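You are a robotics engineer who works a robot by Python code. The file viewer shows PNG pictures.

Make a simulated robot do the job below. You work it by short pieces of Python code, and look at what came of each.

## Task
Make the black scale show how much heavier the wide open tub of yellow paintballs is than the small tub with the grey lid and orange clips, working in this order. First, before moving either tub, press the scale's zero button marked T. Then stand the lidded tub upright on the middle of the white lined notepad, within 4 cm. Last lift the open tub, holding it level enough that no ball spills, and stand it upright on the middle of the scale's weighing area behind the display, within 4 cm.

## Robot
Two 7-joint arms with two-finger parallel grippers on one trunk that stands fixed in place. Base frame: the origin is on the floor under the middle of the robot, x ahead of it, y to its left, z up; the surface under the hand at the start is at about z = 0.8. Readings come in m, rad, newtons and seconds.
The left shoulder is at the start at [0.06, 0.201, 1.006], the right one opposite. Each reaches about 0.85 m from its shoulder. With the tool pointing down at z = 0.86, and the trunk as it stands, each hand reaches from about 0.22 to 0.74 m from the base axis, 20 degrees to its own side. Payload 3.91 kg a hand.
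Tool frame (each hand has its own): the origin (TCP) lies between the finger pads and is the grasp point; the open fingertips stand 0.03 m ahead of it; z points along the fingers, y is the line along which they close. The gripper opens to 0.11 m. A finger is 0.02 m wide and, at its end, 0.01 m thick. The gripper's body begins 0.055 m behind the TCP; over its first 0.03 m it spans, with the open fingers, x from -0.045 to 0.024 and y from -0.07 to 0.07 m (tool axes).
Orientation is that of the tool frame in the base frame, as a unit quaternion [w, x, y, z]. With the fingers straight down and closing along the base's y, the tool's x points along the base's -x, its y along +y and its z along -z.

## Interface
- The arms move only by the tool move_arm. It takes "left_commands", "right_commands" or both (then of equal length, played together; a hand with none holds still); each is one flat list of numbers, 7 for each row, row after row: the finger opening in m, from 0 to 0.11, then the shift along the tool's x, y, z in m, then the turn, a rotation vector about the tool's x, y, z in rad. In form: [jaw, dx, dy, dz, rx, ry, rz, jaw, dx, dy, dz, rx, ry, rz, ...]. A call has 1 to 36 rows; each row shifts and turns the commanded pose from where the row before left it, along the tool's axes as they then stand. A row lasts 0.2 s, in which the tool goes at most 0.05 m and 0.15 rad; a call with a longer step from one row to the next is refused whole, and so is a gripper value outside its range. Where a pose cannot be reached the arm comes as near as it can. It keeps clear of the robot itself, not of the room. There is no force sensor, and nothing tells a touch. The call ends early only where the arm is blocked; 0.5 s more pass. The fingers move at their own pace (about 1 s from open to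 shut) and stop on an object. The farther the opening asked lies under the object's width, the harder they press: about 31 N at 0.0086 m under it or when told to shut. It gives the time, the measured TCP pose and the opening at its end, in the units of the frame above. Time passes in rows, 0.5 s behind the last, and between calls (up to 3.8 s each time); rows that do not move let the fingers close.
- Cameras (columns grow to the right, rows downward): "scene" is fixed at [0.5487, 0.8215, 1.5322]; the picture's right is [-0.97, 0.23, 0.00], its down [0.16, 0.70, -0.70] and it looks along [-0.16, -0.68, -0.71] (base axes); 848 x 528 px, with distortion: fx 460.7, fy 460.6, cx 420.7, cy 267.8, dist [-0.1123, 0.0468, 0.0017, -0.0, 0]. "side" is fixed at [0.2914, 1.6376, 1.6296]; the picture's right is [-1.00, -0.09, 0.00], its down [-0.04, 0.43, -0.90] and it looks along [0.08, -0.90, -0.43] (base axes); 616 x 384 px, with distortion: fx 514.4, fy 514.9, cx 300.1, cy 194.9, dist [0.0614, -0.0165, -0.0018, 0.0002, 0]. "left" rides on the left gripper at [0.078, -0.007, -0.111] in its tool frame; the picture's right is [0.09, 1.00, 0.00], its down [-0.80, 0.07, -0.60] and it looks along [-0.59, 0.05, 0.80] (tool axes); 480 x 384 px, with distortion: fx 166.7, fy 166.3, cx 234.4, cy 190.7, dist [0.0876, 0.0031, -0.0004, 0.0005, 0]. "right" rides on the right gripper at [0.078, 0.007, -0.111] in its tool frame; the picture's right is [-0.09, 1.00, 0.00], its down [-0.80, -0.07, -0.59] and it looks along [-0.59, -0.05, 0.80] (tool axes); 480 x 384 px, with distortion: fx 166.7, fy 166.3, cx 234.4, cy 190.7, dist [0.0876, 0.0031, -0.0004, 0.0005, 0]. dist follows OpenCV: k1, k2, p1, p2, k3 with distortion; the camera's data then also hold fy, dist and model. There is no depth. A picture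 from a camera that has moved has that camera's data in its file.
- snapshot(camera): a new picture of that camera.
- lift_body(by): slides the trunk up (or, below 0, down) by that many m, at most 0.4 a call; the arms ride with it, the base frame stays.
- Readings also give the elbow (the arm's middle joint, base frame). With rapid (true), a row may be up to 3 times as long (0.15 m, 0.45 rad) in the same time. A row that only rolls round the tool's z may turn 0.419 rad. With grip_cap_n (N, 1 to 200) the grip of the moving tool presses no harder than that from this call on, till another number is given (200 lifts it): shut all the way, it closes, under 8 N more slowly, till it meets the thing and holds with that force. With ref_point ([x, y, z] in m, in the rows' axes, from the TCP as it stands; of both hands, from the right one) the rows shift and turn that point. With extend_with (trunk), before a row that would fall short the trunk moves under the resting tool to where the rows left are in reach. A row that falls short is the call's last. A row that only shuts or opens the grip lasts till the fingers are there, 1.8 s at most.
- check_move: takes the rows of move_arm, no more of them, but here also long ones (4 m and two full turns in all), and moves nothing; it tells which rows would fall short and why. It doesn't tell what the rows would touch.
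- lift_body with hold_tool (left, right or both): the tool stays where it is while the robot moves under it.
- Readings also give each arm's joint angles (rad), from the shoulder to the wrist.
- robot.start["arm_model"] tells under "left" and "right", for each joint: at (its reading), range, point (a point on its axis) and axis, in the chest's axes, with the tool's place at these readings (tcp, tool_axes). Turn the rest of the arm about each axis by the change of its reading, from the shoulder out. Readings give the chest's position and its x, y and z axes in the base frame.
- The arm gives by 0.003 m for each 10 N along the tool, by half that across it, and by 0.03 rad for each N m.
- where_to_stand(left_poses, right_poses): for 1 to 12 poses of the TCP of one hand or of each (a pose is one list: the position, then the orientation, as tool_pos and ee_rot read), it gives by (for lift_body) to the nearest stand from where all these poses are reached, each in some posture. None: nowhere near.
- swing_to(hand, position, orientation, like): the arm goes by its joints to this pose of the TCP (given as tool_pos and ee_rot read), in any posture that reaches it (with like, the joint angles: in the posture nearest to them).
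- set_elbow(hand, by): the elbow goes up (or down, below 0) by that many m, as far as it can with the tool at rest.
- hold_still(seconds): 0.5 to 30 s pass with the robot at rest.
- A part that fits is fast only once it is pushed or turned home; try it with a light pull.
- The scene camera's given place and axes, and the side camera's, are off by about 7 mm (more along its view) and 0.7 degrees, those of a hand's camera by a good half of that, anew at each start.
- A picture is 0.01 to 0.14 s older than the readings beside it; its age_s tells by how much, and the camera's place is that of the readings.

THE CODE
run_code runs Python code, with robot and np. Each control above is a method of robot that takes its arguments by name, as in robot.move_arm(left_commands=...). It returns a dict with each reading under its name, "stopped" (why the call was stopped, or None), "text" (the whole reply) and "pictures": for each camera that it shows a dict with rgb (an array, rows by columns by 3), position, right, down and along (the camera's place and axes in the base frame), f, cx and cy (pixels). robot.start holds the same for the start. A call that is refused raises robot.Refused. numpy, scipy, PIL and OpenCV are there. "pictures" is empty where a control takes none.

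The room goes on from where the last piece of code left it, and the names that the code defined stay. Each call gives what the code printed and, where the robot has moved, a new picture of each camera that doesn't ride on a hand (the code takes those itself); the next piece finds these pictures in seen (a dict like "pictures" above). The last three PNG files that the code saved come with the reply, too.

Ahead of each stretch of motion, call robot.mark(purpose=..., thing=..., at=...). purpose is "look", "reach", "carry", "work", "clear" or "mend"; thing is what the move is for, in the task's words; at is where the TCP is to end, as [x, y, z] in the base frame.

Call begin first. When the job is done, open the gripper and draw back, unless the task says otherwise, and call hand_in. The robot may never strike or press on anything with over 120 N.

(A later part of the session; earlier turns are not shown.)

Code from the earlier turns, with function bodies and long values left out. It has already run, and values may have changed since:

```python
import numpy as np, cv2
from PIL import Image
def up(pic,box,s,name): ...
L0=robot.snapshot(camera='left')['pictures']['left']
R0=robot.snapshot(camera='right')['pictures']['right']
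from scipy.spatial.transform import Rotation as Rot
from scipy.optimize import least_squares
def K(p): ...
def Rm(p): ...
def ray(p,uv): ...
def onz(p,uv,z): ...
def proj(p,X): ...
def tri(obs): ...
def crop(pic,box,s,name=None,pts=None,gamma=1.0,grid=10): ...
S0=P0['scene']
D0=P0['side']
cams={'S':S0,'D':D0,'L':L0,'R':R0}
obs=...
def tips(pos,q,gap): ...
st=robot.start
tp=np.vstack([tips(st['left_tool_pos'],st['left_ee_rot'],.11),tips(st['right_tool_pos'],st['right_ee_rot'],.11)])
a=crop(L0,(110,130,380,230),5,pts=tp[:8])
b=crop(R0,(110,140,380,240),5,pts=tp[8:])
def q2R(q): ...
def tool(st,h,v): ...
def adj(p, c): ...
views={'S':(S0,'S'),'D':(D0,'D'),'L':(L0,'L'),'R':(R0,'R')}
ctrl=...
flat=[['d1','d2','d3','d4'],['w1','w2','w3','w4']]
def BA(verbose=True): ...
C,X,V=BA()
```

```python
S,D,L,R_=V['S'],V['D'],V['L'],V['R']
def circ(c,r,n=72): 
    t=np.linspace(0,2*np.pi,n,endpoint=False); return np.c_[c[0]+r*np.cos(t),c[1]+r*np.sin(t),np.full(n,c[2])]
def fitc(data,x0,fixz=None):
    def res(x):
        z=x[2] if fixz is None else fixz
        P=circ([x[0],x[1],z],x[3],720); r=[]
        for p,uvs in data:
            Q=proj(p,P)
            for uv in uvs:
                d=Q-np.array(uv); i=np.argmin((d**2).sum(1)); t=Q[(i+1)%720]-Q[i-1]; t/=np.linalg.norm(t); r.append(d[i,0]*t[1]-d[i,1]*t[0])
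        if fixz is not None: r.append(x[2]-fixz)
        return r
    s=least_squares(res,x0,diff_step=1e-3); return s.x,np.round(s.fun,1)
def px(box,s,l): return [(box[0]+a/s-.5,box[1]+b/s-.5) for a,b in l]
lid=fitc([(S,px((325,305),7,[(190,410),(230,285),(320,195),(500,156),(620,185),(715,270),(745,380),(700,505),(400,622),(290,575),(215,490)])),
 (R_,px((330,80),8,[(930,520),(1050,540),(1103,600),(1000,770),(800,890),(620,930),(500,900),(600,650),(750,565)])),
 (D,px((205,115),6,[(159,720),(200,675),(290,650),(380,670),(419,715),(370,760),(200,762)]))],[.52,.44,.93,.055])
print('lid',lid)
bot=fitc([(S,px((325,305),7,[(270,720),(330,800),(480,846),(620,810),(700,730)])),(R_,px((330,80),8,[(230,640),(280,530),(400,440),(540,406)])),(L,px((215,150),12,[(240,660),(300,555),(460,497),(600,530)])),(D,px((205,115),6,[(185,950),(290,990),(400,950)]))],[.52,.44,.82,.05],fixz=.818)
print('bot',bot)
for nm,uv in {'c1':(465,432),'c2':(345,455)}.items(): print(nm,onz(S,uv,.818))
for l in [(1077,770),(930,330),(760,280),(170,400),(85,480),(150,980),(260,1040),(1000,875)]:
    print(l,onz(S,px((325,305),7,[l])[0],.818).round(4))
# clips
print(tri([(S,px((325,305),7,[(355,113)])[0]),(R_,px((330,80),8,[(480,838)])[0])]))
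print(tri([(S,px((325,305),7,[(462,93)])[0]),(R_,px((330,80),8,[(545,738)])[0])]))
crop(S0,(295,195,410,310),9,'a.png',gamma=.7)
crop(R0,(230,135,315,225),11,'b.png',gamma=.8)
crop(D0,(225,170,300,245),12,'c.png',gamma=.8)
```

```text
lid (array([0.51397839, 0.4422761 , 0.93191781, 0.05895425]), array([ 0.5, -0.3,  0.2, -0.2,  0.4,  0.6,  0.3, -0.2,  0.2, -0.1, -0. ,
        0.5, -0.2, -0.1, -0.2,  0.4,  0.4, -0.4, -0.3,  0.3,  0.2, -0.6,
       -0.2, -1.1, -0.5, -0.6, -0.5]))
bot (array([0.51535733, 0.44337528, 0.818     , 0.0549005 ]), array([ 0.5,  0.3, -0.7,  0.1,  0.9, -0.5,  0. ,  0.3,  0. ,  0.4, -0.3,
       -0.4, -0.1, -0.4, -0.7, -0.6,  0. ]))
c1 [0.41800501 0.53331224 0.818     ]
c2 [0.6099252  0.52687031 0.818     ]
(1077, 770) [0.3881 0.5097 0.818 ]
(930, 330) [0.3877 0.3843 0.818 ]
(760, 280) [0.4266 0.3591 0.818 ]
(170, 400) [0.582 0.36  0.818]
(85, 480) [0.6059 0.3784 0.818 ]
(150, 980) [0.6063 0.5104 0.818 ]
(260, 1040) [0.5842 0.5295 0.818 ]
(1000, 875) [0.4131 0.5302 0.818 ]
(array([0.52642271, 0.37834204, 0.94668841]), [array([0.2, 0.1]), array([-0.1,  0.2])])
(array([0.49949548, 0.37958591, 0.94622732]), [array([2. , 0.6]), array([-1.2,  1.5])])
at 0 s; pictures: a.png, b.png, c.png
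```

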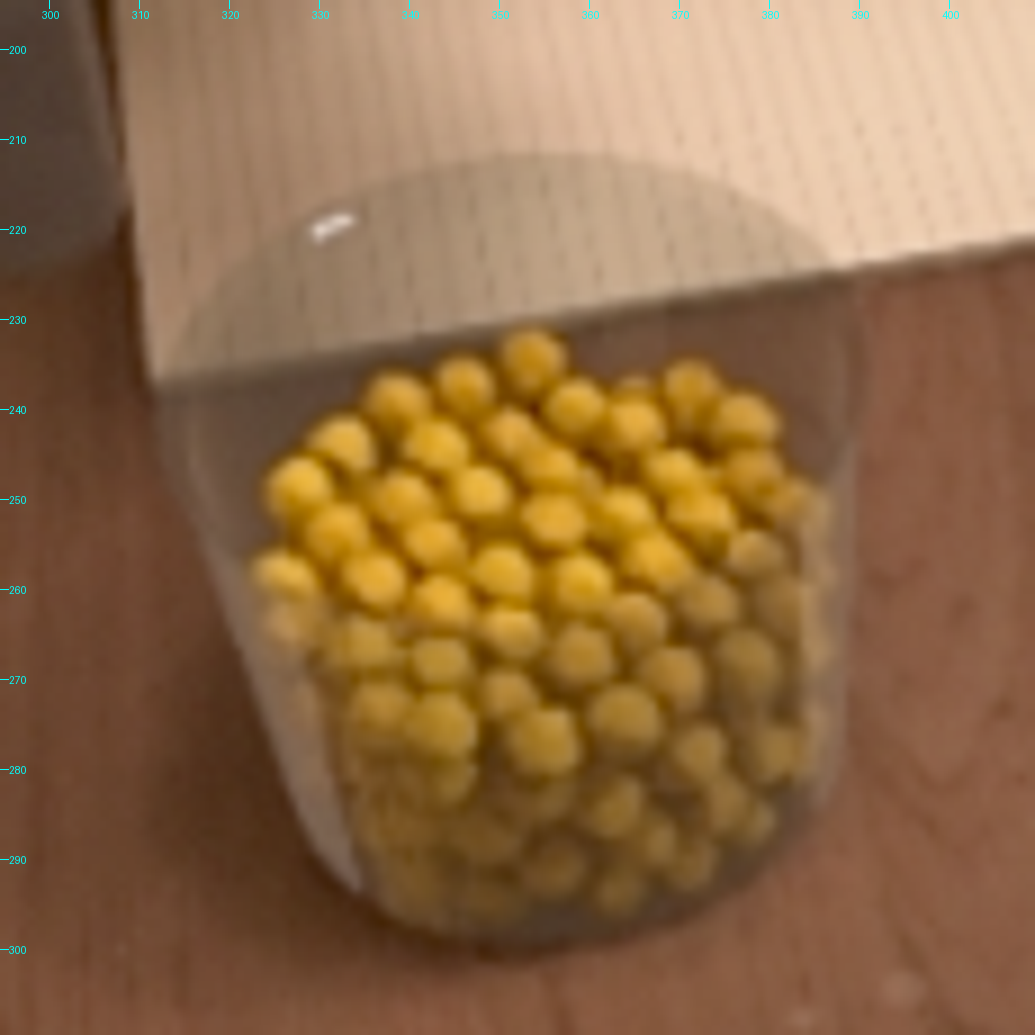

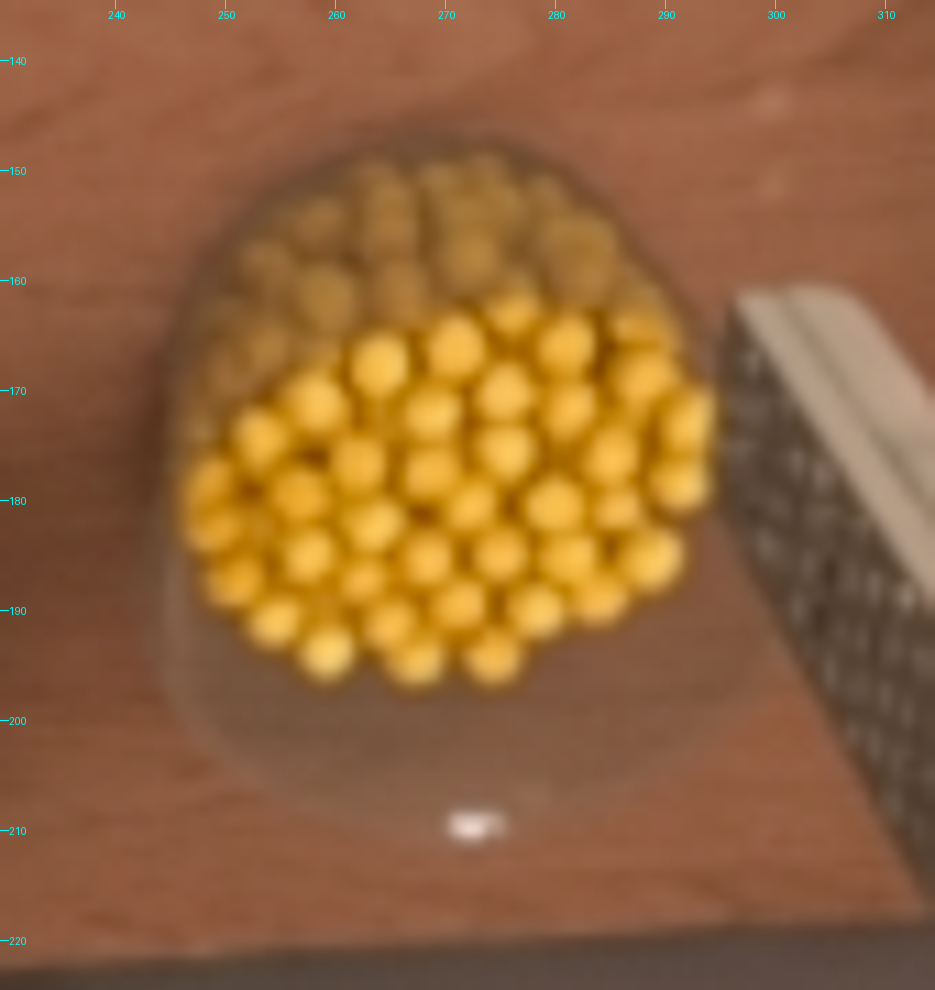

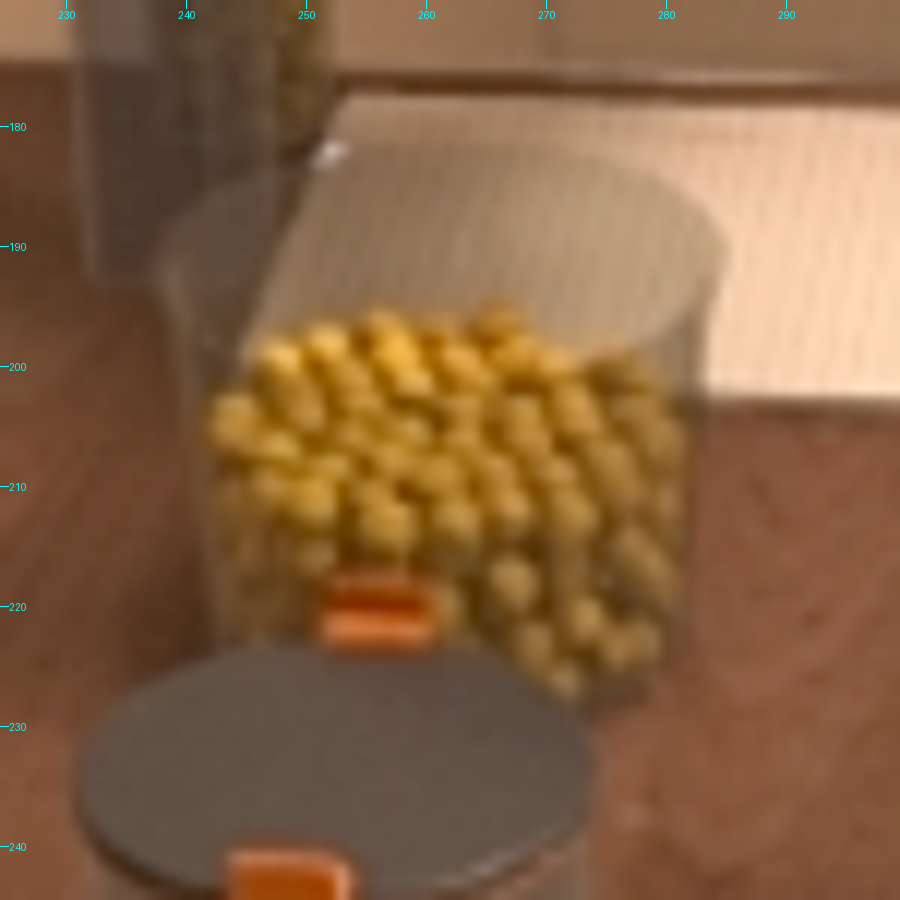

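```python
rim=fitc([(S,px((295,195),9,[(160,380),(220,280),(400,178),(550,152),(700,180),(830,262),(865,330)])),
 (R_,px((230,135),11,[(155,660),(230,775),(450,850),(620,805),(765,705)])),
 (D,px((225,170),12,[(160,260),(220,190),(450,143),(620,165),(728,245)]))],[.54,.18,.93,.07])
print('rim',rim)
b2=fitc([(S,px((295,195),9,[(310,850),(400,930),(520,962),(680,925),(800,830)])),(R_,px((230,135),11,[(190,320),(290,185),(450,130),(560,165)]))],[.54,.18,.8,.06],fixz=.80)
print('bot',b2)
pts=np.vstack([circ(rim[0][:3],rim[0][3],40),circ(b2[0][:3],b2[0][3],40),circ(lid[0][:3],lid[0][3],40),circ(bot[0][:3],bot[0][3],40)])
crop(S,(295,195,490,465),4,'a.png',gamma=.7,pts=pts)
crop(R_,(230,80,480,225),5,'b.png',gamma=.8,pts=pts)
crop(D,(205,165,310,300),8,'c.png',gamma=.8,pts=pts)
# tall pods
print('blue top',tri([(S,px((230,90),4,[(192,193)])[0]),(D,px((205,115),6,[(197,126)])[0])]))
print('green top',tri([(S,px((230,90),4,[(188,97)])[0]),(D,px((205,115),6,[(231,68)])[0])]))
print('wall',onz(S,(232,440),.8),onz(S,(243,189),.8),'front',onz(S,(500,420),.8))
```

```text
rim (array([0.53752813, 0.1457113 , 0.9175232 , 0.0770526 ]), array([ 0.4,  0.3, -0.1,  0.3, -0.3,  0. ,  0. , -0.3, -0.2,  0.5, -0.3,
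       -0.1, -0.6, -0.1, -0.2, -0.1,  0.3]))
bot (array([0.53931035, 0.14678559, 0.8       , 0.0636809 ]), array([ 0.2, -0.1,  0.2, -0.6, -0.5, -0.4, -0.1,  0.8,  0.5,  0. ]))
blue top (array([ 0.65577573, -0.08829581,  1.0209327 ]), [array([ 0.1, -0. ]), array([-0.,  0.])])
green top (array([ 0.65721456, -0.20295587,  1.01892601]), [array([ 0.3, -0.3]), array([-0.2,  0.1])])
wall [0.79136124 0.45525166 0.8       ] [ 0.79424815 -0.24146381  0.8       ] front [0.35172442 0.52000106 0.8       ]
at 0 s; pictures: a.png, b.png, c.png
```

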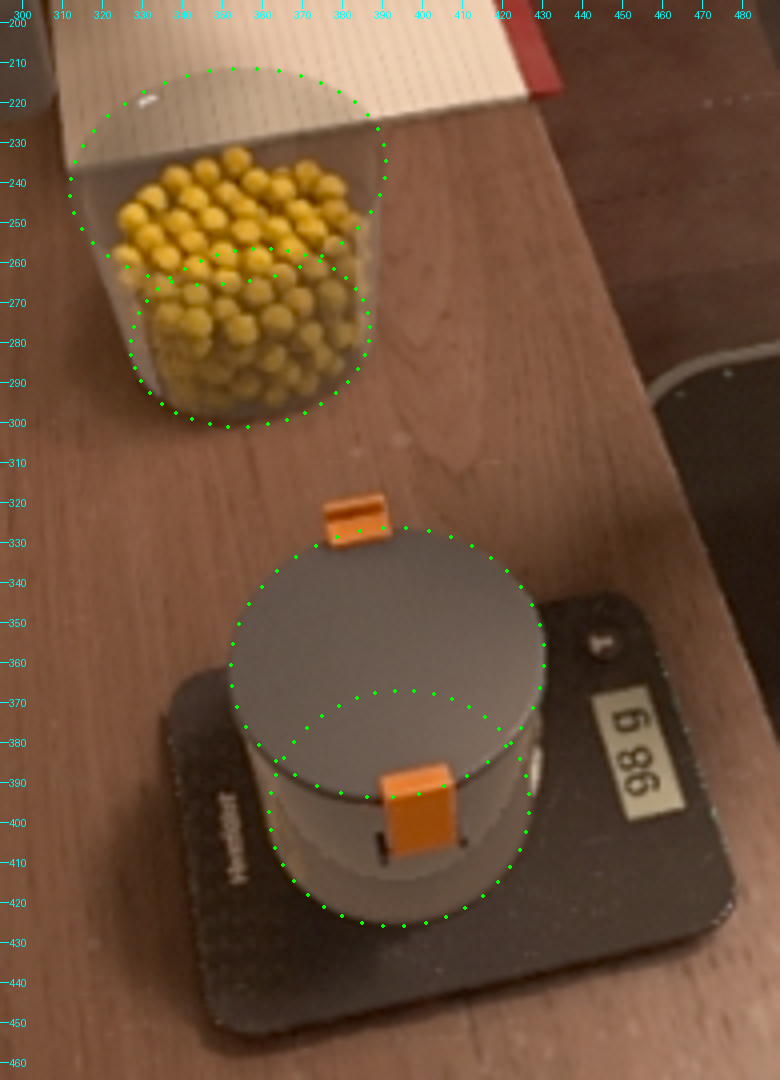

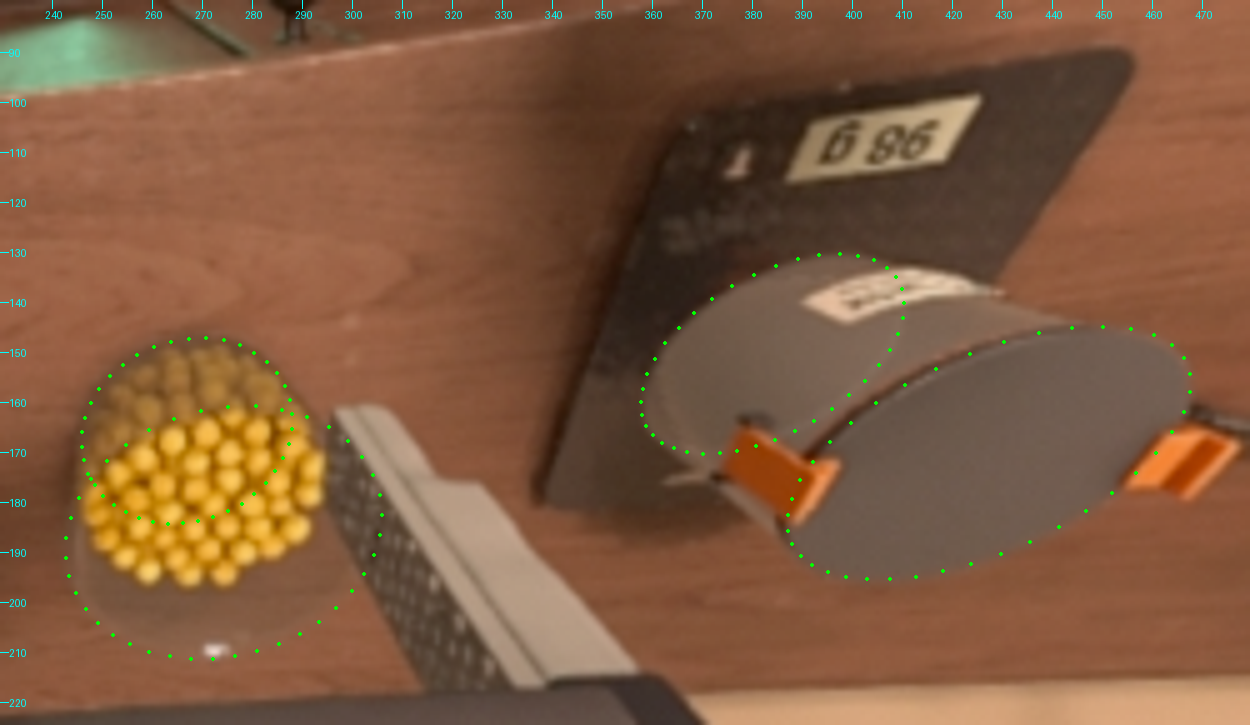

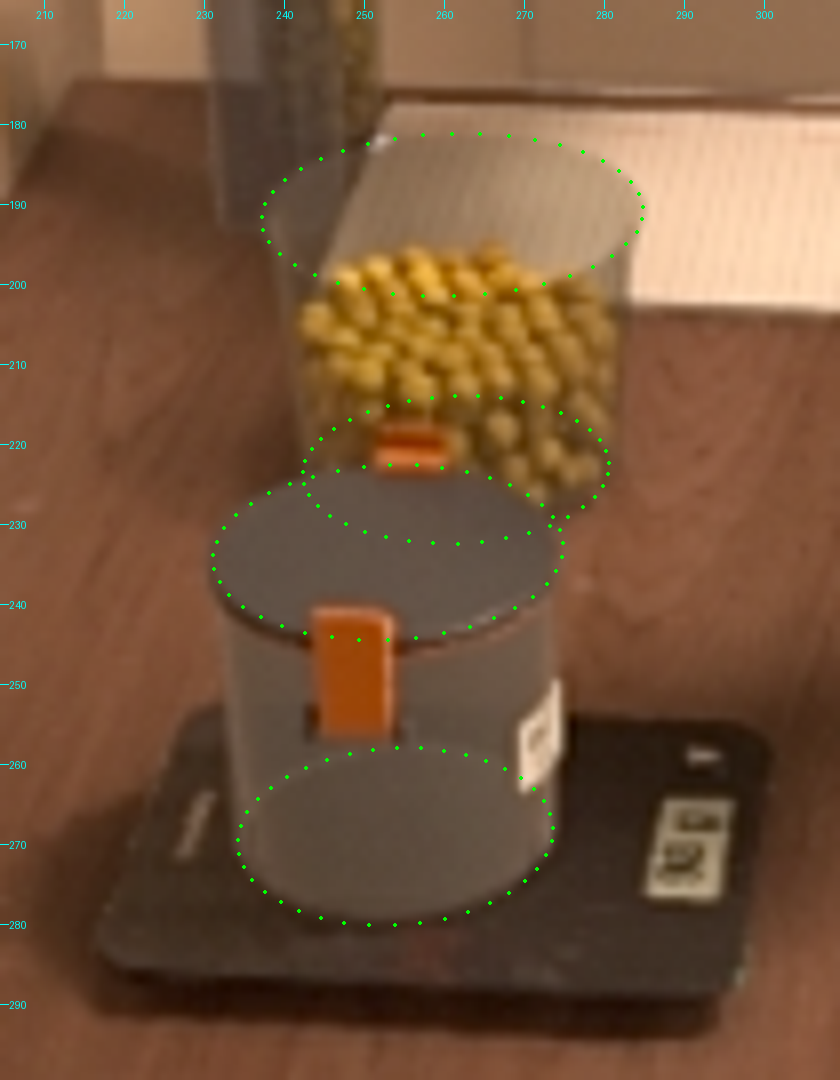

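```python
from scipy.interpolate import PchipInterpolator, CubicSpline
from scipy.spatial.transform import Slerp
R0d=np.diag([-1.,1,-1])
def ori(yaw,tilt,roll=0):
    # tilt: fingers lean from straight down toward the heading yaw
    return Rot.from_euler('z',yaw,degrees=True).as_matrix()@Rot.from_euler('y',-tilt,degrees=True).as_matrix()@R0d@Rot.from_euler('z',roll,degrees=True).as_matrix()
def R2q(R):
    q=Rot.from_matrix(R).as_quat(); return [q[3],q[0],q[1],q[2]]
cmd={h:(np.array(st[h+'_tool_pos']),q2R(st[h+'_ee_rot'])) for h in('left','right')}
def torows(start,poses,jaws):
    p,R=start; rows=[]
    for (p2,R2),j in zip(poses,jaws):
        rows+= [float(j)]+list(R.T@(p2-p))+list(Rot.from_matrix(R.T@R2).as_rotvec()); p,R=p2,R2
    return [float(v) for v in rows]
def path(start,wps,vmax=.04,wmax=.13,n=None,ease=.25):
    P=np.array([start[0]]+[w[0] for w in wps],float); Rs=[start[1]]+[w[1] for w in wps]
    rv=np.array([Rot.from_matrix(R@Rs[0].T).as_rotvec() for R in Rs])
    seg=[max(np.linalg.norm(P[i+1]-P[i])/vmax,np.linalg.norm(Rot.from_matrix(Rs[i+1]@Rs[i].T).as_rotvec())/wmax,1e-3) for i in range(len(wps))]
    s=np.r_[0,np.cumsum(seg)]; f=PchipInterpolator(s,np.c_[P,rv])
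    N=n or max(2,int(np.ceil(s[-1]/(1-ease))))
    while True:
        t=np.linspace(0,1,2001); v=np.minimum(1,np.minimum(t,1-t)/ease+.05); c=np.r_[0,np.cumsum((v[1:]+v[:-1])/2)]; c/=c[-1]
        Y=f(np.interp(np.arange(N+1)/N,t,c)*s[-1])
        out=[(y[:3],Rot.from_rotvec(y[3:]).as_matrix()@Rs[0]) for y in Y]
        ok=all(np.linalg.norm(b[0]-a[0])<.049 and np.linalg.norm(Rot.from_matrix(a[1].T@b[1]).as_rotvec())<.148 for a,b in zip(out,out[1:]))
        if ok: return out[1:]
        N+=1
def show(r):
    for k in r:
        if k not in('pictures','text','arm_model','chest axes'): print(k,r[k])
Tb=X['T']; RT=ori(0,25); edge=np.array([.009,0,.03])
preT=(Tb+[0,0,.03]-RT@edge,RT)
print(robot.check_move(left_commands=torows(cmd['left'],[preT,(preT[0]-[0,0,.034],RT)],[0,0]))['text'])
cT=np.array([.5145,.443]); 
def gpose(c,z,yaw,tilt,short):
    R=ori(yaw,tilt); d=np.array([np.cos(np.radians(yaw)),np.sin(np.radians(yaw)),0])
    tip=np.array([c[0],c[1],z])-short*d
    return (tip-R@[0,0,.03],R)
g=gpose(cT,.903,60,75,.012); 
seq=[gpose(cT,.95,60,70,.10),g,(g[0]+[0,0,.14],g[1]),gpose((.49,.15),1.04,55,75,.012),gpose((.483,-.103),1.02,50,75,.012),gpose((.483,-.103),.893,50,75,.012),gpose((.483,-.103),.92,50,75,.11)]
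for s_ in seq: print(s_[0].round(3))
print(robot.check_move(right_commands=torows(cmd['right'],seq,[.11]*len(seq)))['text'])
crop(S0,(385,0,510,140),7,'a.png',gamma=.7)
```

```text
every row is in reach
[0.45  0.332 0.96 ]
[0.494 0.408 0.911]
[0.494 0.408 1.051]
[0.466 0.116 1.048]
[ 0.457 -0.134  1.028]
[ 0.457 -0.134  0.901]
[ 0.394 -0.209  0.928]
every row is in reach
at 0 s; pictures: scene, side, a.png
```

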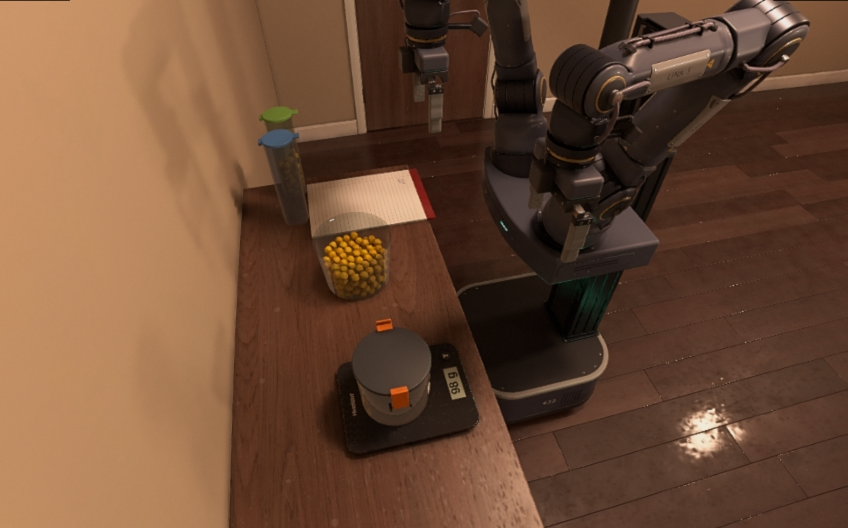

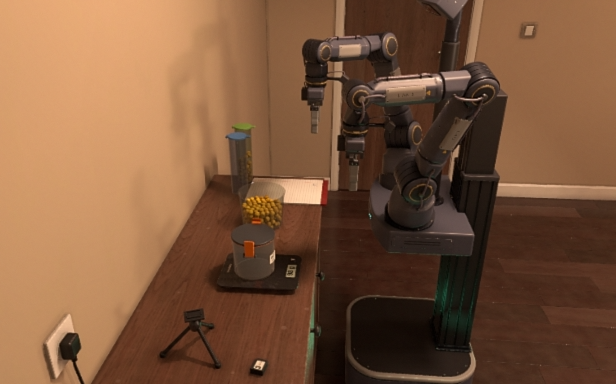

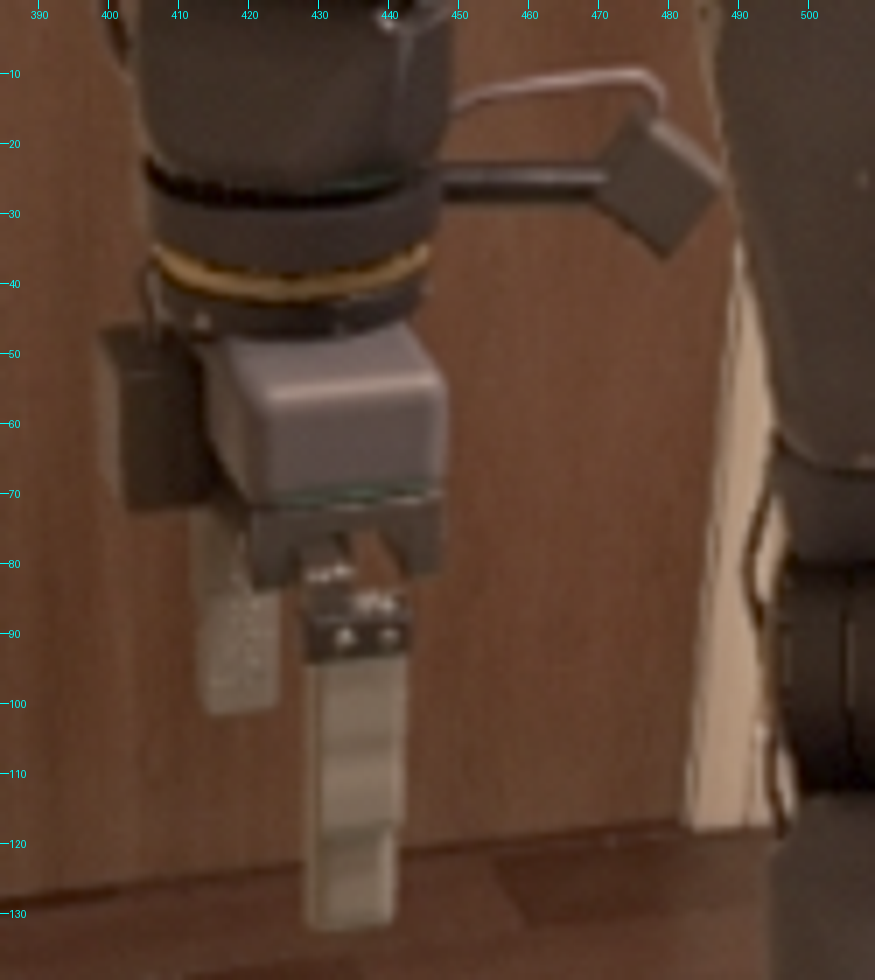

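```python
last={}
def go(left=None,right=None,**kw):
    a={}
    for h,m in(('left',left),('right',right)):
        if m is not None:
            poses,j=m; j=[j]*len(poses) if np.isscalar(j) else j
            a[h+'_commands']=torows(cmd[h],poses,j)
    r=robot.move_arm(**a,**kw)
    for h,m in(('left',left),('right',right)):
        if m is not None:
            cmd[h]=m[0][-1]
            print(h,'rows',len(m[0]),'pos',r[h+'_tool_pos'],'err mm',((np.array(r[h+'_tool_pos'])-cmd[h][0])*1e3).round(1),'rot err deg',np.degrees(Rot.from_matrix(q2R(r[h+'_ee_rot'])@cmd[h][1].T).as_rotvec()).round(2),'gap',r[h+'_finger_gap'],'q',r[h+'_joint angles'],'elbow',r[h+'_elbow'])
    print('stopped',r['stopped'],'t',r['clock'],'chest',r.get('chest position'))
    last['r']=r
    return r
def snap(c):
    p=robot.snapshot(camera=c)['pictures'][c]; return p
def cor(p,c): return adj(p,C[c])
robot.mark(purpose='reach',thing="scale's zero button marked T",at=preT[0].tolist())
pp=path(cmd['left'],[(preT[0]+[-.02,-.003,.06],ori(0,22)),preT])
r=go(left=(pp,0.0))
r1=r
L1=snap('left');S1=snap('scene');D1=snap('side')
pts=np.vstack([[Tb],[tool(r,'left',[x,y,.03]) for x in(-.01,.01) for y in(-.01,.01)]])
crop(cor(L1,'L'),(150,70,400,230),5,'a.png',pts=pts,gamma=.8)
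crop(cor(S1,'S'),(400,280,520,420),8,'b.png',pts=pts,gamma=.7)
crop(cor(D1,'D'),(255,200,335,295),10,'c.png',pts=pts,gamma=.7)
```

```text
left rows 9 pos [0.4067, 0.3879, 0.8804] err mm [-0.8  0.1 -1.1] rot err deg [-0.11  0.04 -0.02] gap 0.0 q [0.344, 0.211, -0.215, 2.1, -0.009, 0.286, -0.611] elbow [0.126, 0.3363, 1.3061]
stopped None t 2.3 chest [0.0024, 0.0017, 1.0059]
at 2 s; pictures: scene, side, a.png, b.png, c.png
```

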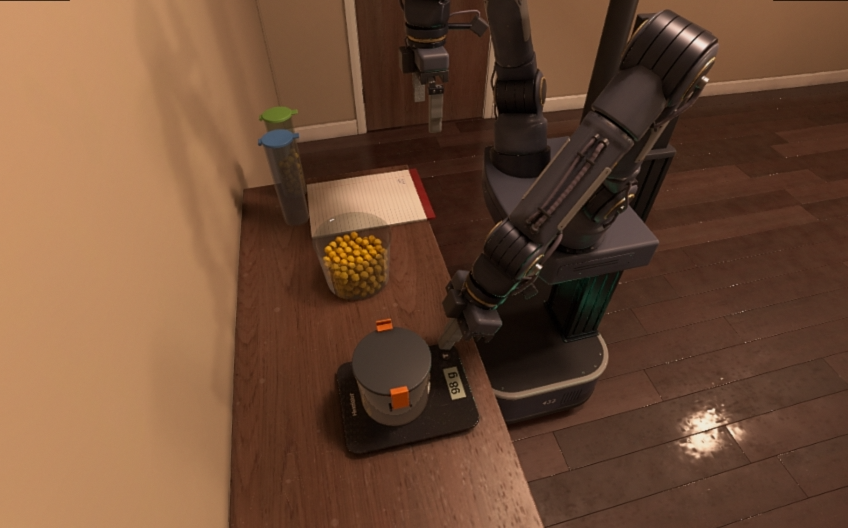

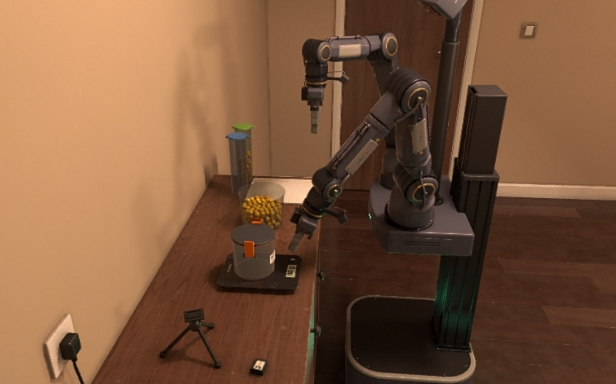

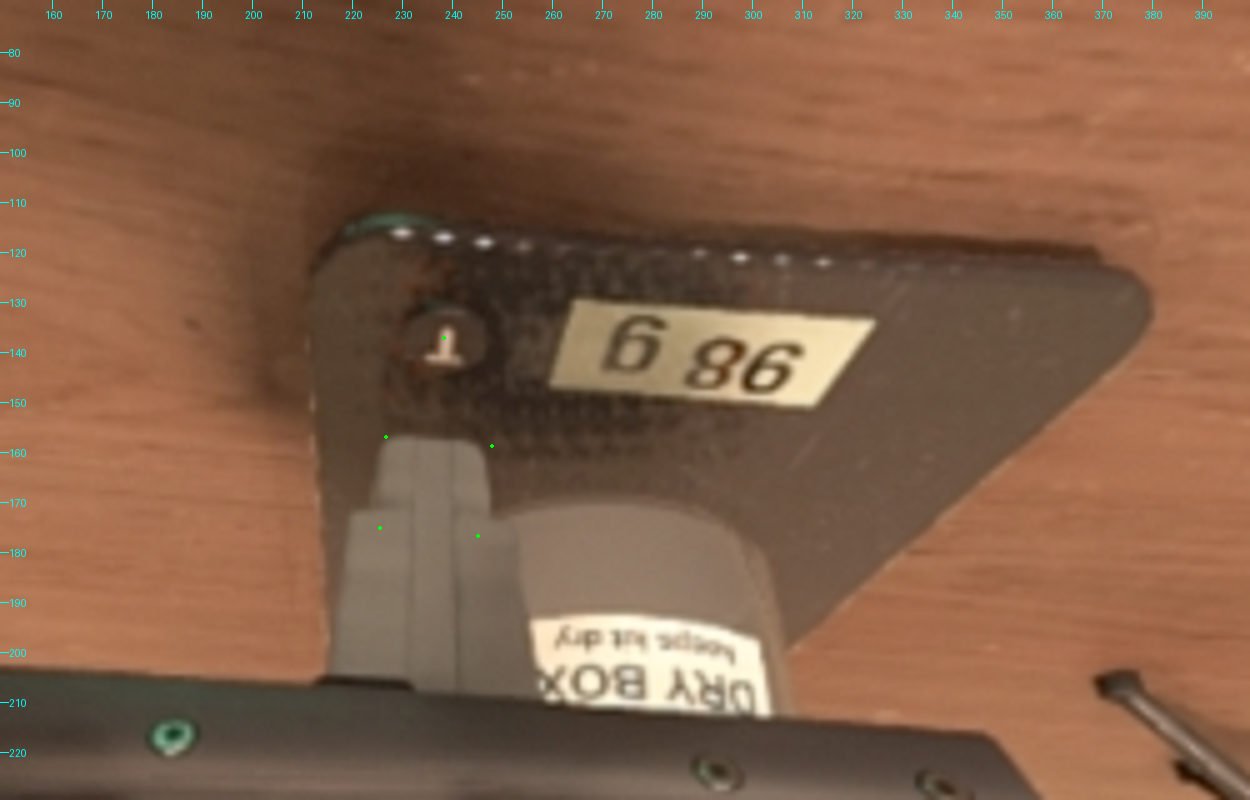

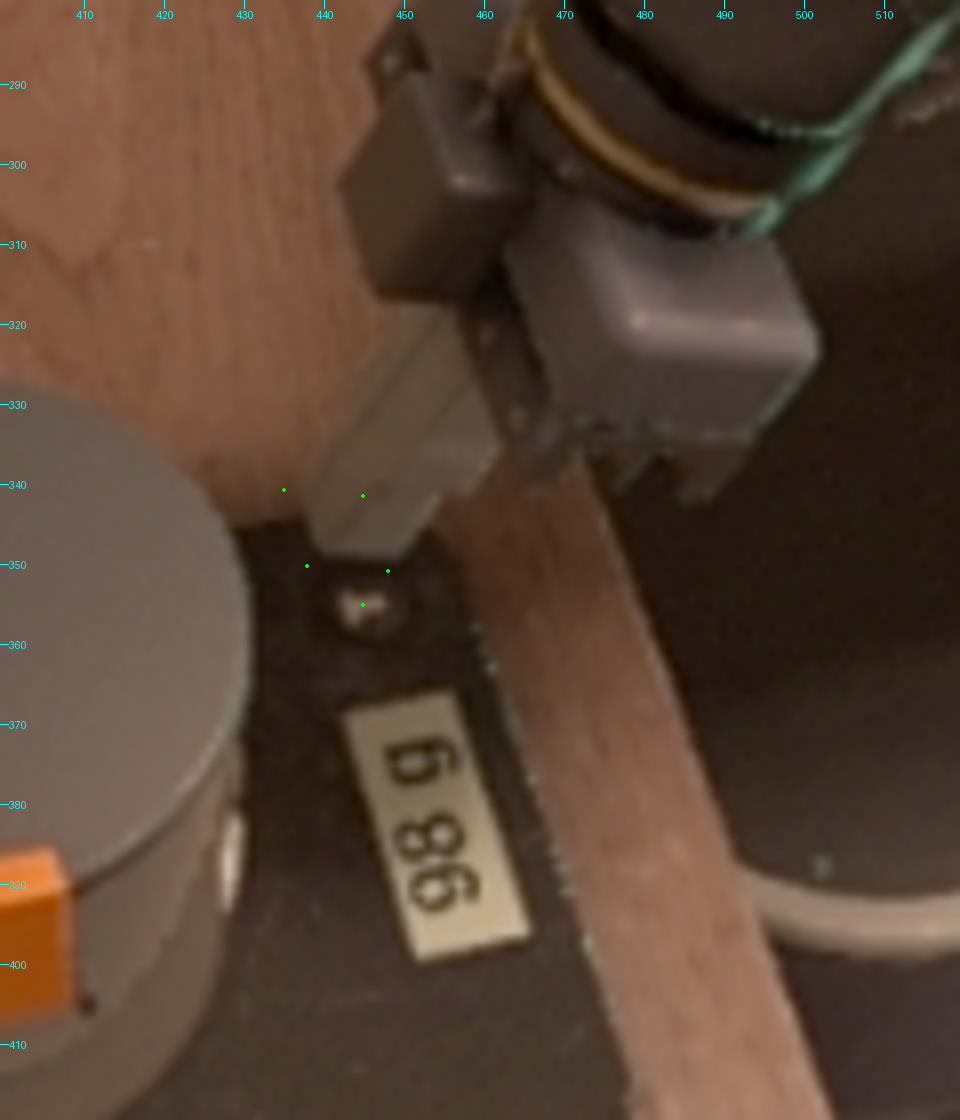

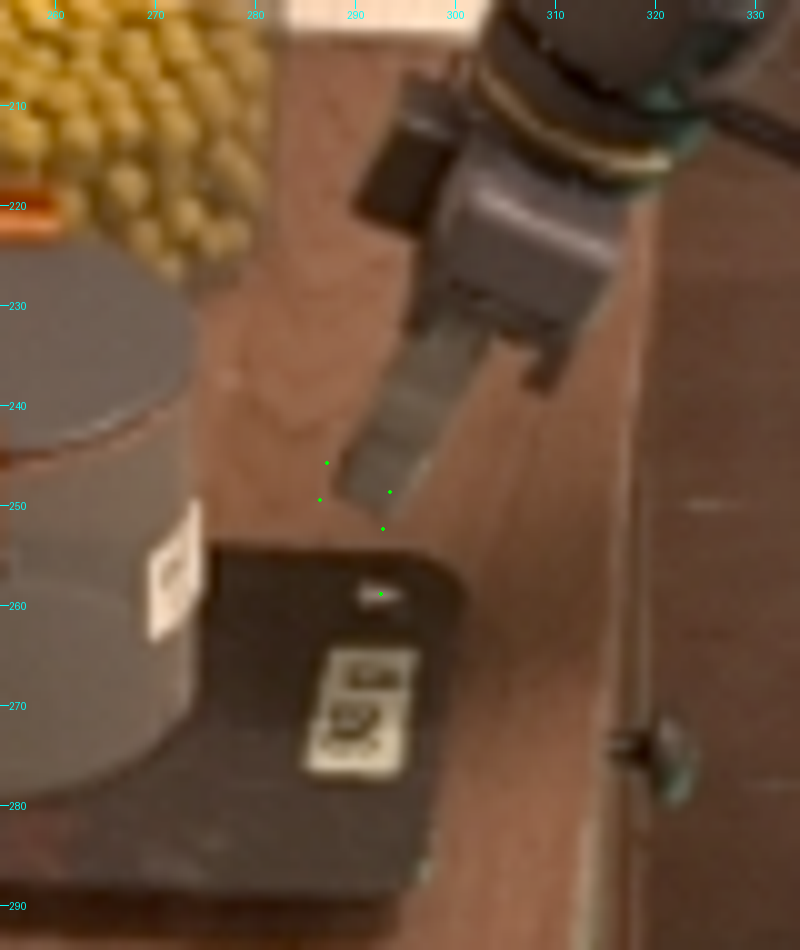

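```python
views['L1']=(L1,'L')
for k,uv in {'d1':(264.3,129.4),'d2':(324.8,133.6),'d3':(312.4,151),'d4':(259.2,146.8),'T':(238.4,138.2)}.items(): obs[k]['L1']=uv
ctrl.append(('S',tool(r1,'left',[0,.009,.03]),(444,349.2),1.))
ctrl.append(('D',tool(r1,'left',[0,.009,.03]),(290.3,250.3),.8))
ctrl.append(('L1',tool(r1,'left',[0.01,0,.03]),(236.3,157.2),.8))
C,X,V=BA()
S,D,L,R_=V['S'],V['D'],V['L'],V['R']
crop(V['L1'],(0,60,240,260),5,'a.png',gamma=.8)
```

```text
S [-0.0066  0.0003  0.003   0.0217  0.0036 -0.0081]
D [-0.0009 -0.0012 -0.0059  0.0047 -0.0052 -0.0014]
L [-0.0002  0.0028 -0.0078  0.0056  0.0044  0.005 ]
R [-0.0026 -0.0063 -0.0082 -0.0009 -0.0001 -0.0035]
T [0.4139 0.3887 0.8201] [0.0011 0.0008 0.0012] {'S': [-0.0, -0.0], 'D': [0.1, 0.2], 'L': [0.1, -0.4], 'R': [0.1, 0.2], 'L1': [-0.1, 0.1]}
d1 [0.4008 0.4131 0.8182] [0.001  0.0008 0.0011] {'S': [-0.3, 0.0], 'D': [-0.1, 0.1], 'L': [-0.2, 0.4], 'R': [0.6, 0.1], 'L1': [-0.2, -0.4]}
d2 [0.4008 0.4737 0.818 ] [0.0011 0.0011 0.0011] {'S': [-0.1, -0.3], 'D': [-0.5, -0.2], 'L': [-0.4, 0.1], 'R': [-0.1, 0.1], 'L1': [0.5, -0.2]}
d3 [0.426  0.4743 0.818 ] [0.0011 0.001  0.0011] {'S': [-0.1, -0.1], 'D': [0.1, -0.0], 'L': [-0.3, 0.0], 'R': [-0.2, -0.2], 'L1': [0.3, 0.1]}
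d4 [0.4258 0.4133 0.8182] [0.0011 0.0008 0.0011] {'S': [-0.1, 0.3], 'D': [0.3, 0.1], 'L': [0.1, 0.0], 'R': [0.0, -0.2], 'L1': [-0.2, 0.1]}
w1 [0.3521 0.0023 0.808 ] [0.0013 0.0017 0.0022] {'S': [0.3, -0.6], 'R': [0.1, -0.1], 'D': [-0.3, 0.3], 'L': [0.0, 0.3]}
w2 [ 0.3523 -0.2075  0.8083] [0.0018 0.003  0.0023] {'S': [-0.3, 0.2], 'R': [-0.1, -0.3], 'D': [-0.2, 0.1]}
w3 [6.260e-01 4.000e-04 8.082e-01] [0.0021 0.0023 0.0022] {'S': [0.1, 0.2], 'R': [-0.2, 0.2]}
w4 [ 0.6271 -0.2077  0.8082] [0.0023 0.0042 0.0023] {'S': [-0.1, 0.1], 'D': [0.1, -0.2]}
r1 [3.309e-01 4.000e-04 8.046e-01] [0.0014 0.0019 0.0025] {'S': [0.2, 0.1], 'R': [-0.1, 0.3], 'D': [0.4, -0.1]}
r2 [ 0.3313 -0.2078  0.8079] [0.0018 0.0039 0.0038] {'S': [0.4, 0.2], 'R': [-0.1, 0.4], 'D': [0.1, 0.0]}
tc [ 0.3474 -0.2431  0.799 ] [0.0019 0.0047 0.0048] {'S': [-0.2, -0.1], 'R': [0.1, -0.2]}
S [-0.1  0.2]
S [ 0.2 -0.1]
S [ 0.3 -0.5]
S [ 0.7 -0.2]
D [-0.  0.]
D [ 0.  -0.7]
L [ 0.7 -0.5]
L [-1.7 -0.3]
R [-0.1 -0.5]
R [-0.3 -0.3]
S [-0.2  0.3]
D [0.  0.3]
L1 [0.4 0.5]
at 2 s; pictures: a.png
```

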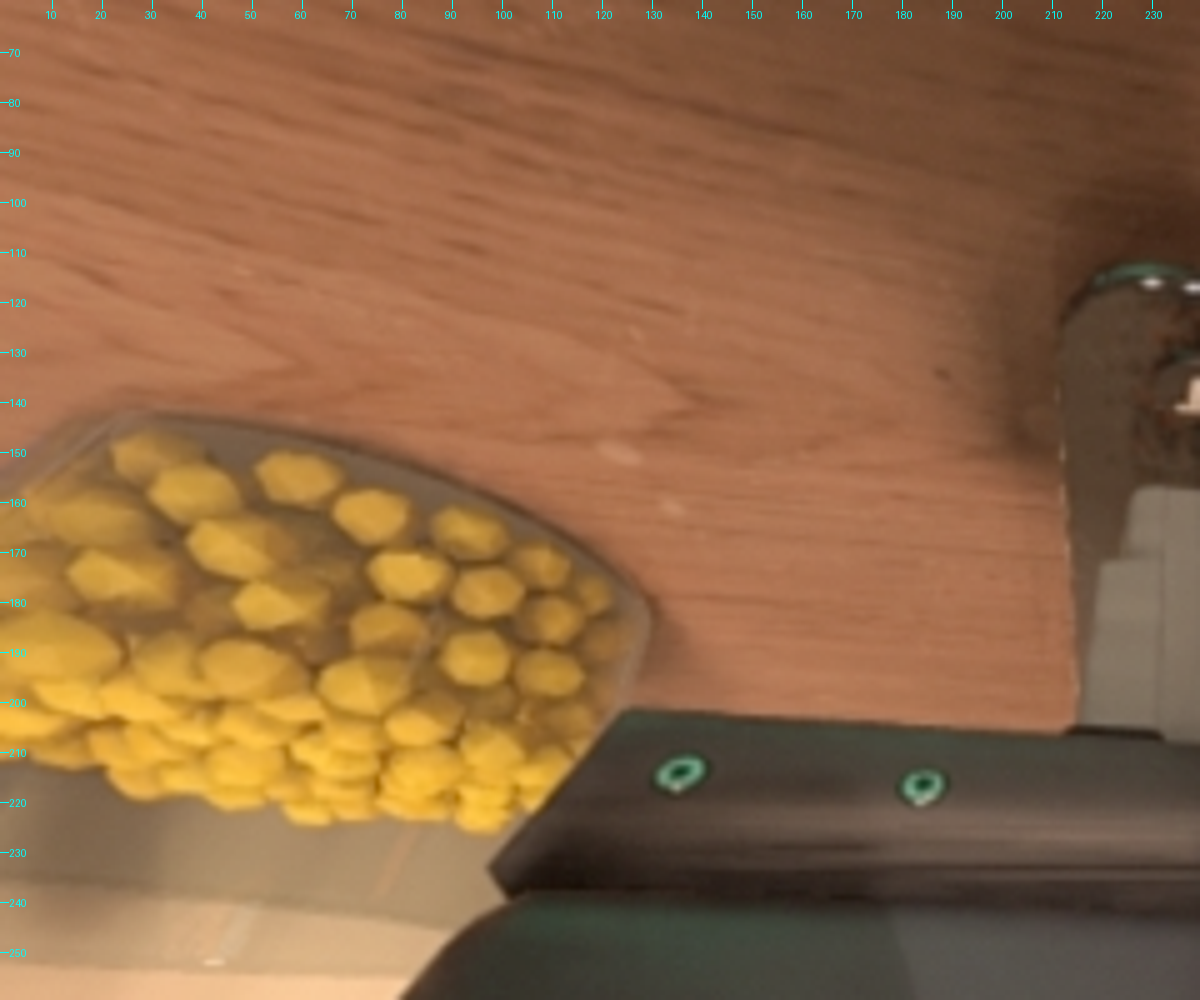

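```python
Tb=X['T']+[.0005,0,0]
pz=lambda h,dx=0:(Tb+[dx,0,h]-RT@edge,RT)
robot.mark(purpose='work',thing="scale's zero button marked T",at=pz(-.003)[0].tolist())
r=go(left=([pz(.018),pz(.007),pz(.001),pz(-.003),pz(-.003),pz(-.003),pz(.004),pz(.02,-.004),pz(.035,-.01)],0.0))
L2=snap('left')
crop(L2,(150,70,400,230),4,'a.png',gamma=.8)
```

```text
left rows 9 pos [0.3993, 0.389, 0.8864] err mm [-0.5  0.3  0.3] rot err deg [-0.11  0.04 -0.02] gap 0.0 q [0.351, 0.182, -0.215, 2.114, -0.014, 0.3, -0.616] elbow [0.1175, 0.3348, 1.3121]
stopped None t 5.2 chest [0.0023, 0.0016, 1.0059]
at 5 s; pictures: scene, side, a.png
```

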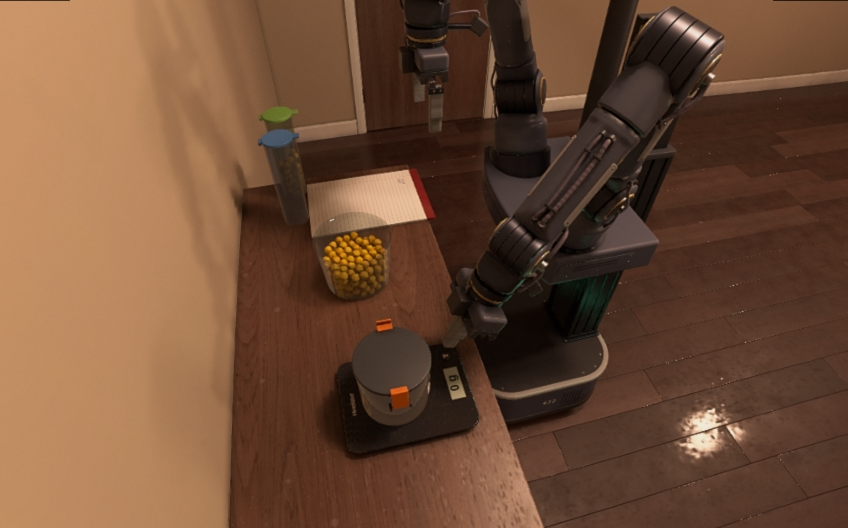

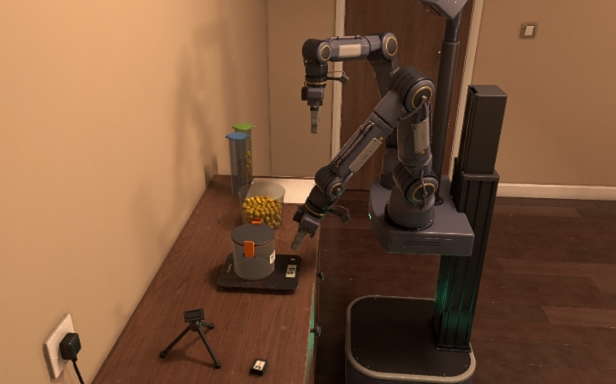

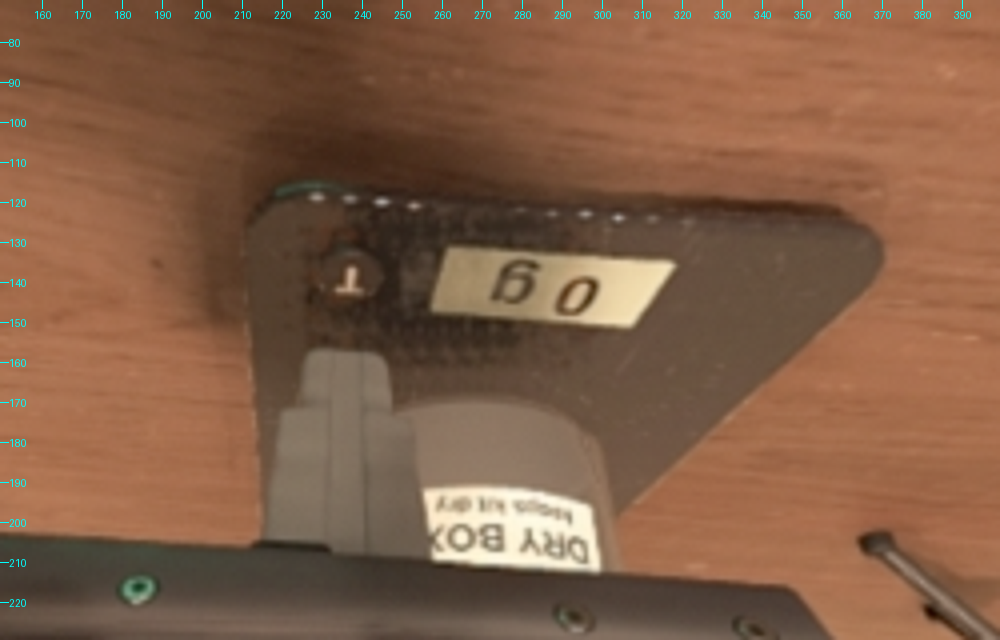

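```python
def refit():
    global lid,bot,rim,b2
    lid=fitc([(S,px((325,305),7,[(190,410),(230,285),(320,195),(500,156),(620,185),(715,270),(745,380),(700,505),(400,622),(290,575),(215,490)])),
     (R_,px((330,80),8,[(930,520),(1050,540),(1103,600),(1000,770),(800,890),(620,930),(500,900),(600,650),(750,565)])),
     (D,px((205,115),6,[(159,720),(200,675),(290,650),(380,670),(419,715),(370,760),(200,762)]))],[.52,.44,.93,.055])
    bot=fitc([(S,px((325,305),7,[(270,720),(330,800),(480,846),(620,810),(700,730)])),(R_,px((330,80),8,[(230,640),(280,530),(400,440),(540,406)])),(L,px((215,150),12,[(240,660),(300,555),(460,497),(600,530)])),(D,px((205,115),6,[(185,950),(290,990),(400,950)])),(V['L1'],px((150,70),5,[(530,507),(620,498),(700,510)]))],[.52,.44,.82,.05],fixz=.818)
    rim=fitc([(S,px((295,195),9,[(160,380),(220,280),(400,178),(550,152),(700,180),(830,262),(865,330)])),
     (R_,px((230,135),11,[(155,660),(230,775),(450,850),(620,805),(765,705)])),
     (D,px((225,170),12,[(160,260),(220,190),(450,143),(620,165),(728,245)]))],[.54,.18,.93,.07])
    b2=fitc([(S,px((295,195),9,[(310,850),(400,930),(520,962),(680,925),(800,830)])),(R_,px((230,135),11,[(190,320),(290,185),(450,130),(560,165)])),(V['L1'],px((0,60),5,[(652,610),(630,680)]))],[.54,.18,.8,.06],fixz=.80)
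    for n,f in zip('lid bot rim b2'.split(),(lid,bot,rim,b2)): print(n,f[0].round(4),np.abs(f[1]).max())
refit()
# body radius from silhouettes: distance of the grazing ray to the tub's axis
def graze(p,uv,c):
    o,d=ray(p,uv); n=np.linalg.norm(d[:2]); t=((c-o[:2])@d[:2])/n**2; P=o+t*d; return round(np.linalg.norm(P[:2]-c),4),round(P[2],3)
cT=(lid[0][:2]+bot[0][:2])/2
for uv in px((325,305),7,[(222,540),(245,625),(262,690),(738,490),(722,650)]): print('S',graze(S,uv,cT))
for uv in px((205,115),6,[(168,780),(173,880),(417,770),(416,900)]): print('D',graze(D,uv,cT))
def box(x0,x1,y0,y1,z0,z1,n=5): return np.array([[x,y,z] for x in np.linspace(x0,x1,n) for y in np.linspace(y0,y1,n) for z in np.linspace(z0,z1,n)])
def handpts(gap):
    t=np.linspace(0,2*np.pi,16,endpoint=False)
    return {'fing':np.vstack([box(-.01,.01,s*gap/2,s*(gap/2+.014),-.055,.03) for s in(-1,1)]),'body':np.vstack([box(-.024,.024,-.072,.072,-.125,-.055,7),box(-.047,-.02,-.03,.03,-.125,-.07)]),
     'cam':box(.065,.103,-.03,.03,-.15,-.10),'wrist':np.array([[.055*np.cos(a),.055*np.sin(a),z] for a in t for z in np.linspace(-.26,-.12,8)])}
def dcyl(P,c,r,z0,z1):
    a=np.linalg.norm(P[:,:2]-np.array(c),axis=1)-r; b=np.maximum(z0-P[:,2],P[:,2]-z1)
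    return np.where((a<0)&(b<0),np.maximum(a,b),np.hypot(np.maximum(a,0),np.maximum(b,0))).min()
obst={'open':(rim[0][:2],.078,.8,.92),'lidded':(cT,.06,.818,.947),'blue':((.657,-.088),.045,.8,1.025),'green':((.658,-.203),.045,.8,1.025),'table':((.5,0),2,0,.818)}
def clear(poses,gap,which=None):
    out={}
    for n,o in obst.items():
        if which and n not in which: continue
        out[n]=min((round(dcyl(p+P@R.T,*o),3),k,i) for i,(p,R) in enumerate(poses) for k,P in handpts(gap).items())
    return out
pre=gpose(cT,.912,60,75,.075)
pr=path(cmd['right'],[(np.array([.43,.24,1.04]),ori(48,58)),pre])
print(len(pr),clear(pr,.11))
Lpark=(np.array([.28,.49,1.05]),ori(0,10))
pl=path(cmd['left'],[(np.array([.35,.41,.96]),ori(0,20)),Lpark])
print(len(pl),clear(pl,.04))
print(robot.check_move(left_commands=torows(cmd['left'],pl+[pl[-1]]*(len(pr)-len(pl)),[.04]*len(pr)),right_commands=torows(cmd['right'],pr,[.11]*len(pr)))['text'])
```

```text
lid [0.5161 0.4428 0.9323 0.0591] 1.1
bot [0.5181 0.4445 0.818  0.0547] 1.2
rim [0.539  0.1456 0.9179 0.0773] 0.6
b2 [0.5437 0.1457 0.8    0.0657] 5.8
S (np.float64(0.0578), np.float64(0.893))
S (np.float64(0.057), np.float64(0.853))
S (np.float64(0.0565), np.float64(0.82))
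S (np.float64(0.0592), np.float64(0.889))
S (np.float64(0.0558), np.float64(0.811))
D (np.float64(0.0558), np.float64(0.902))
D (np.float64(0.0564), np.float64(0.849))
D (np.float64(0.0573), np.float64(0.9))
D (np.float64(0.0554), np.float64(0.83))
19 {'open': (np.float64(0.021), 'body', 18), 'lidded': (np.float64(0.031), 'fing', 18), 'blue': (np.float64(0.236), 'fing', 5), 'green': (np.float64(0.306), 'fing', 3), 'table': (np.float64(0.028), 'cam', 18)}
8 {'open': (np.float64(0.152), 'body', 0), 'lidded': (np.float64(0.044), 'fing', 0), 'blue': (np.float64(0.44), 'body', 0), 'green': (np.float64(0.54), 'body', 0), 'table': (np.float64(0.046), 'fing', 0)}
every row is in reach
at 5 s; pictures: scene, side
```

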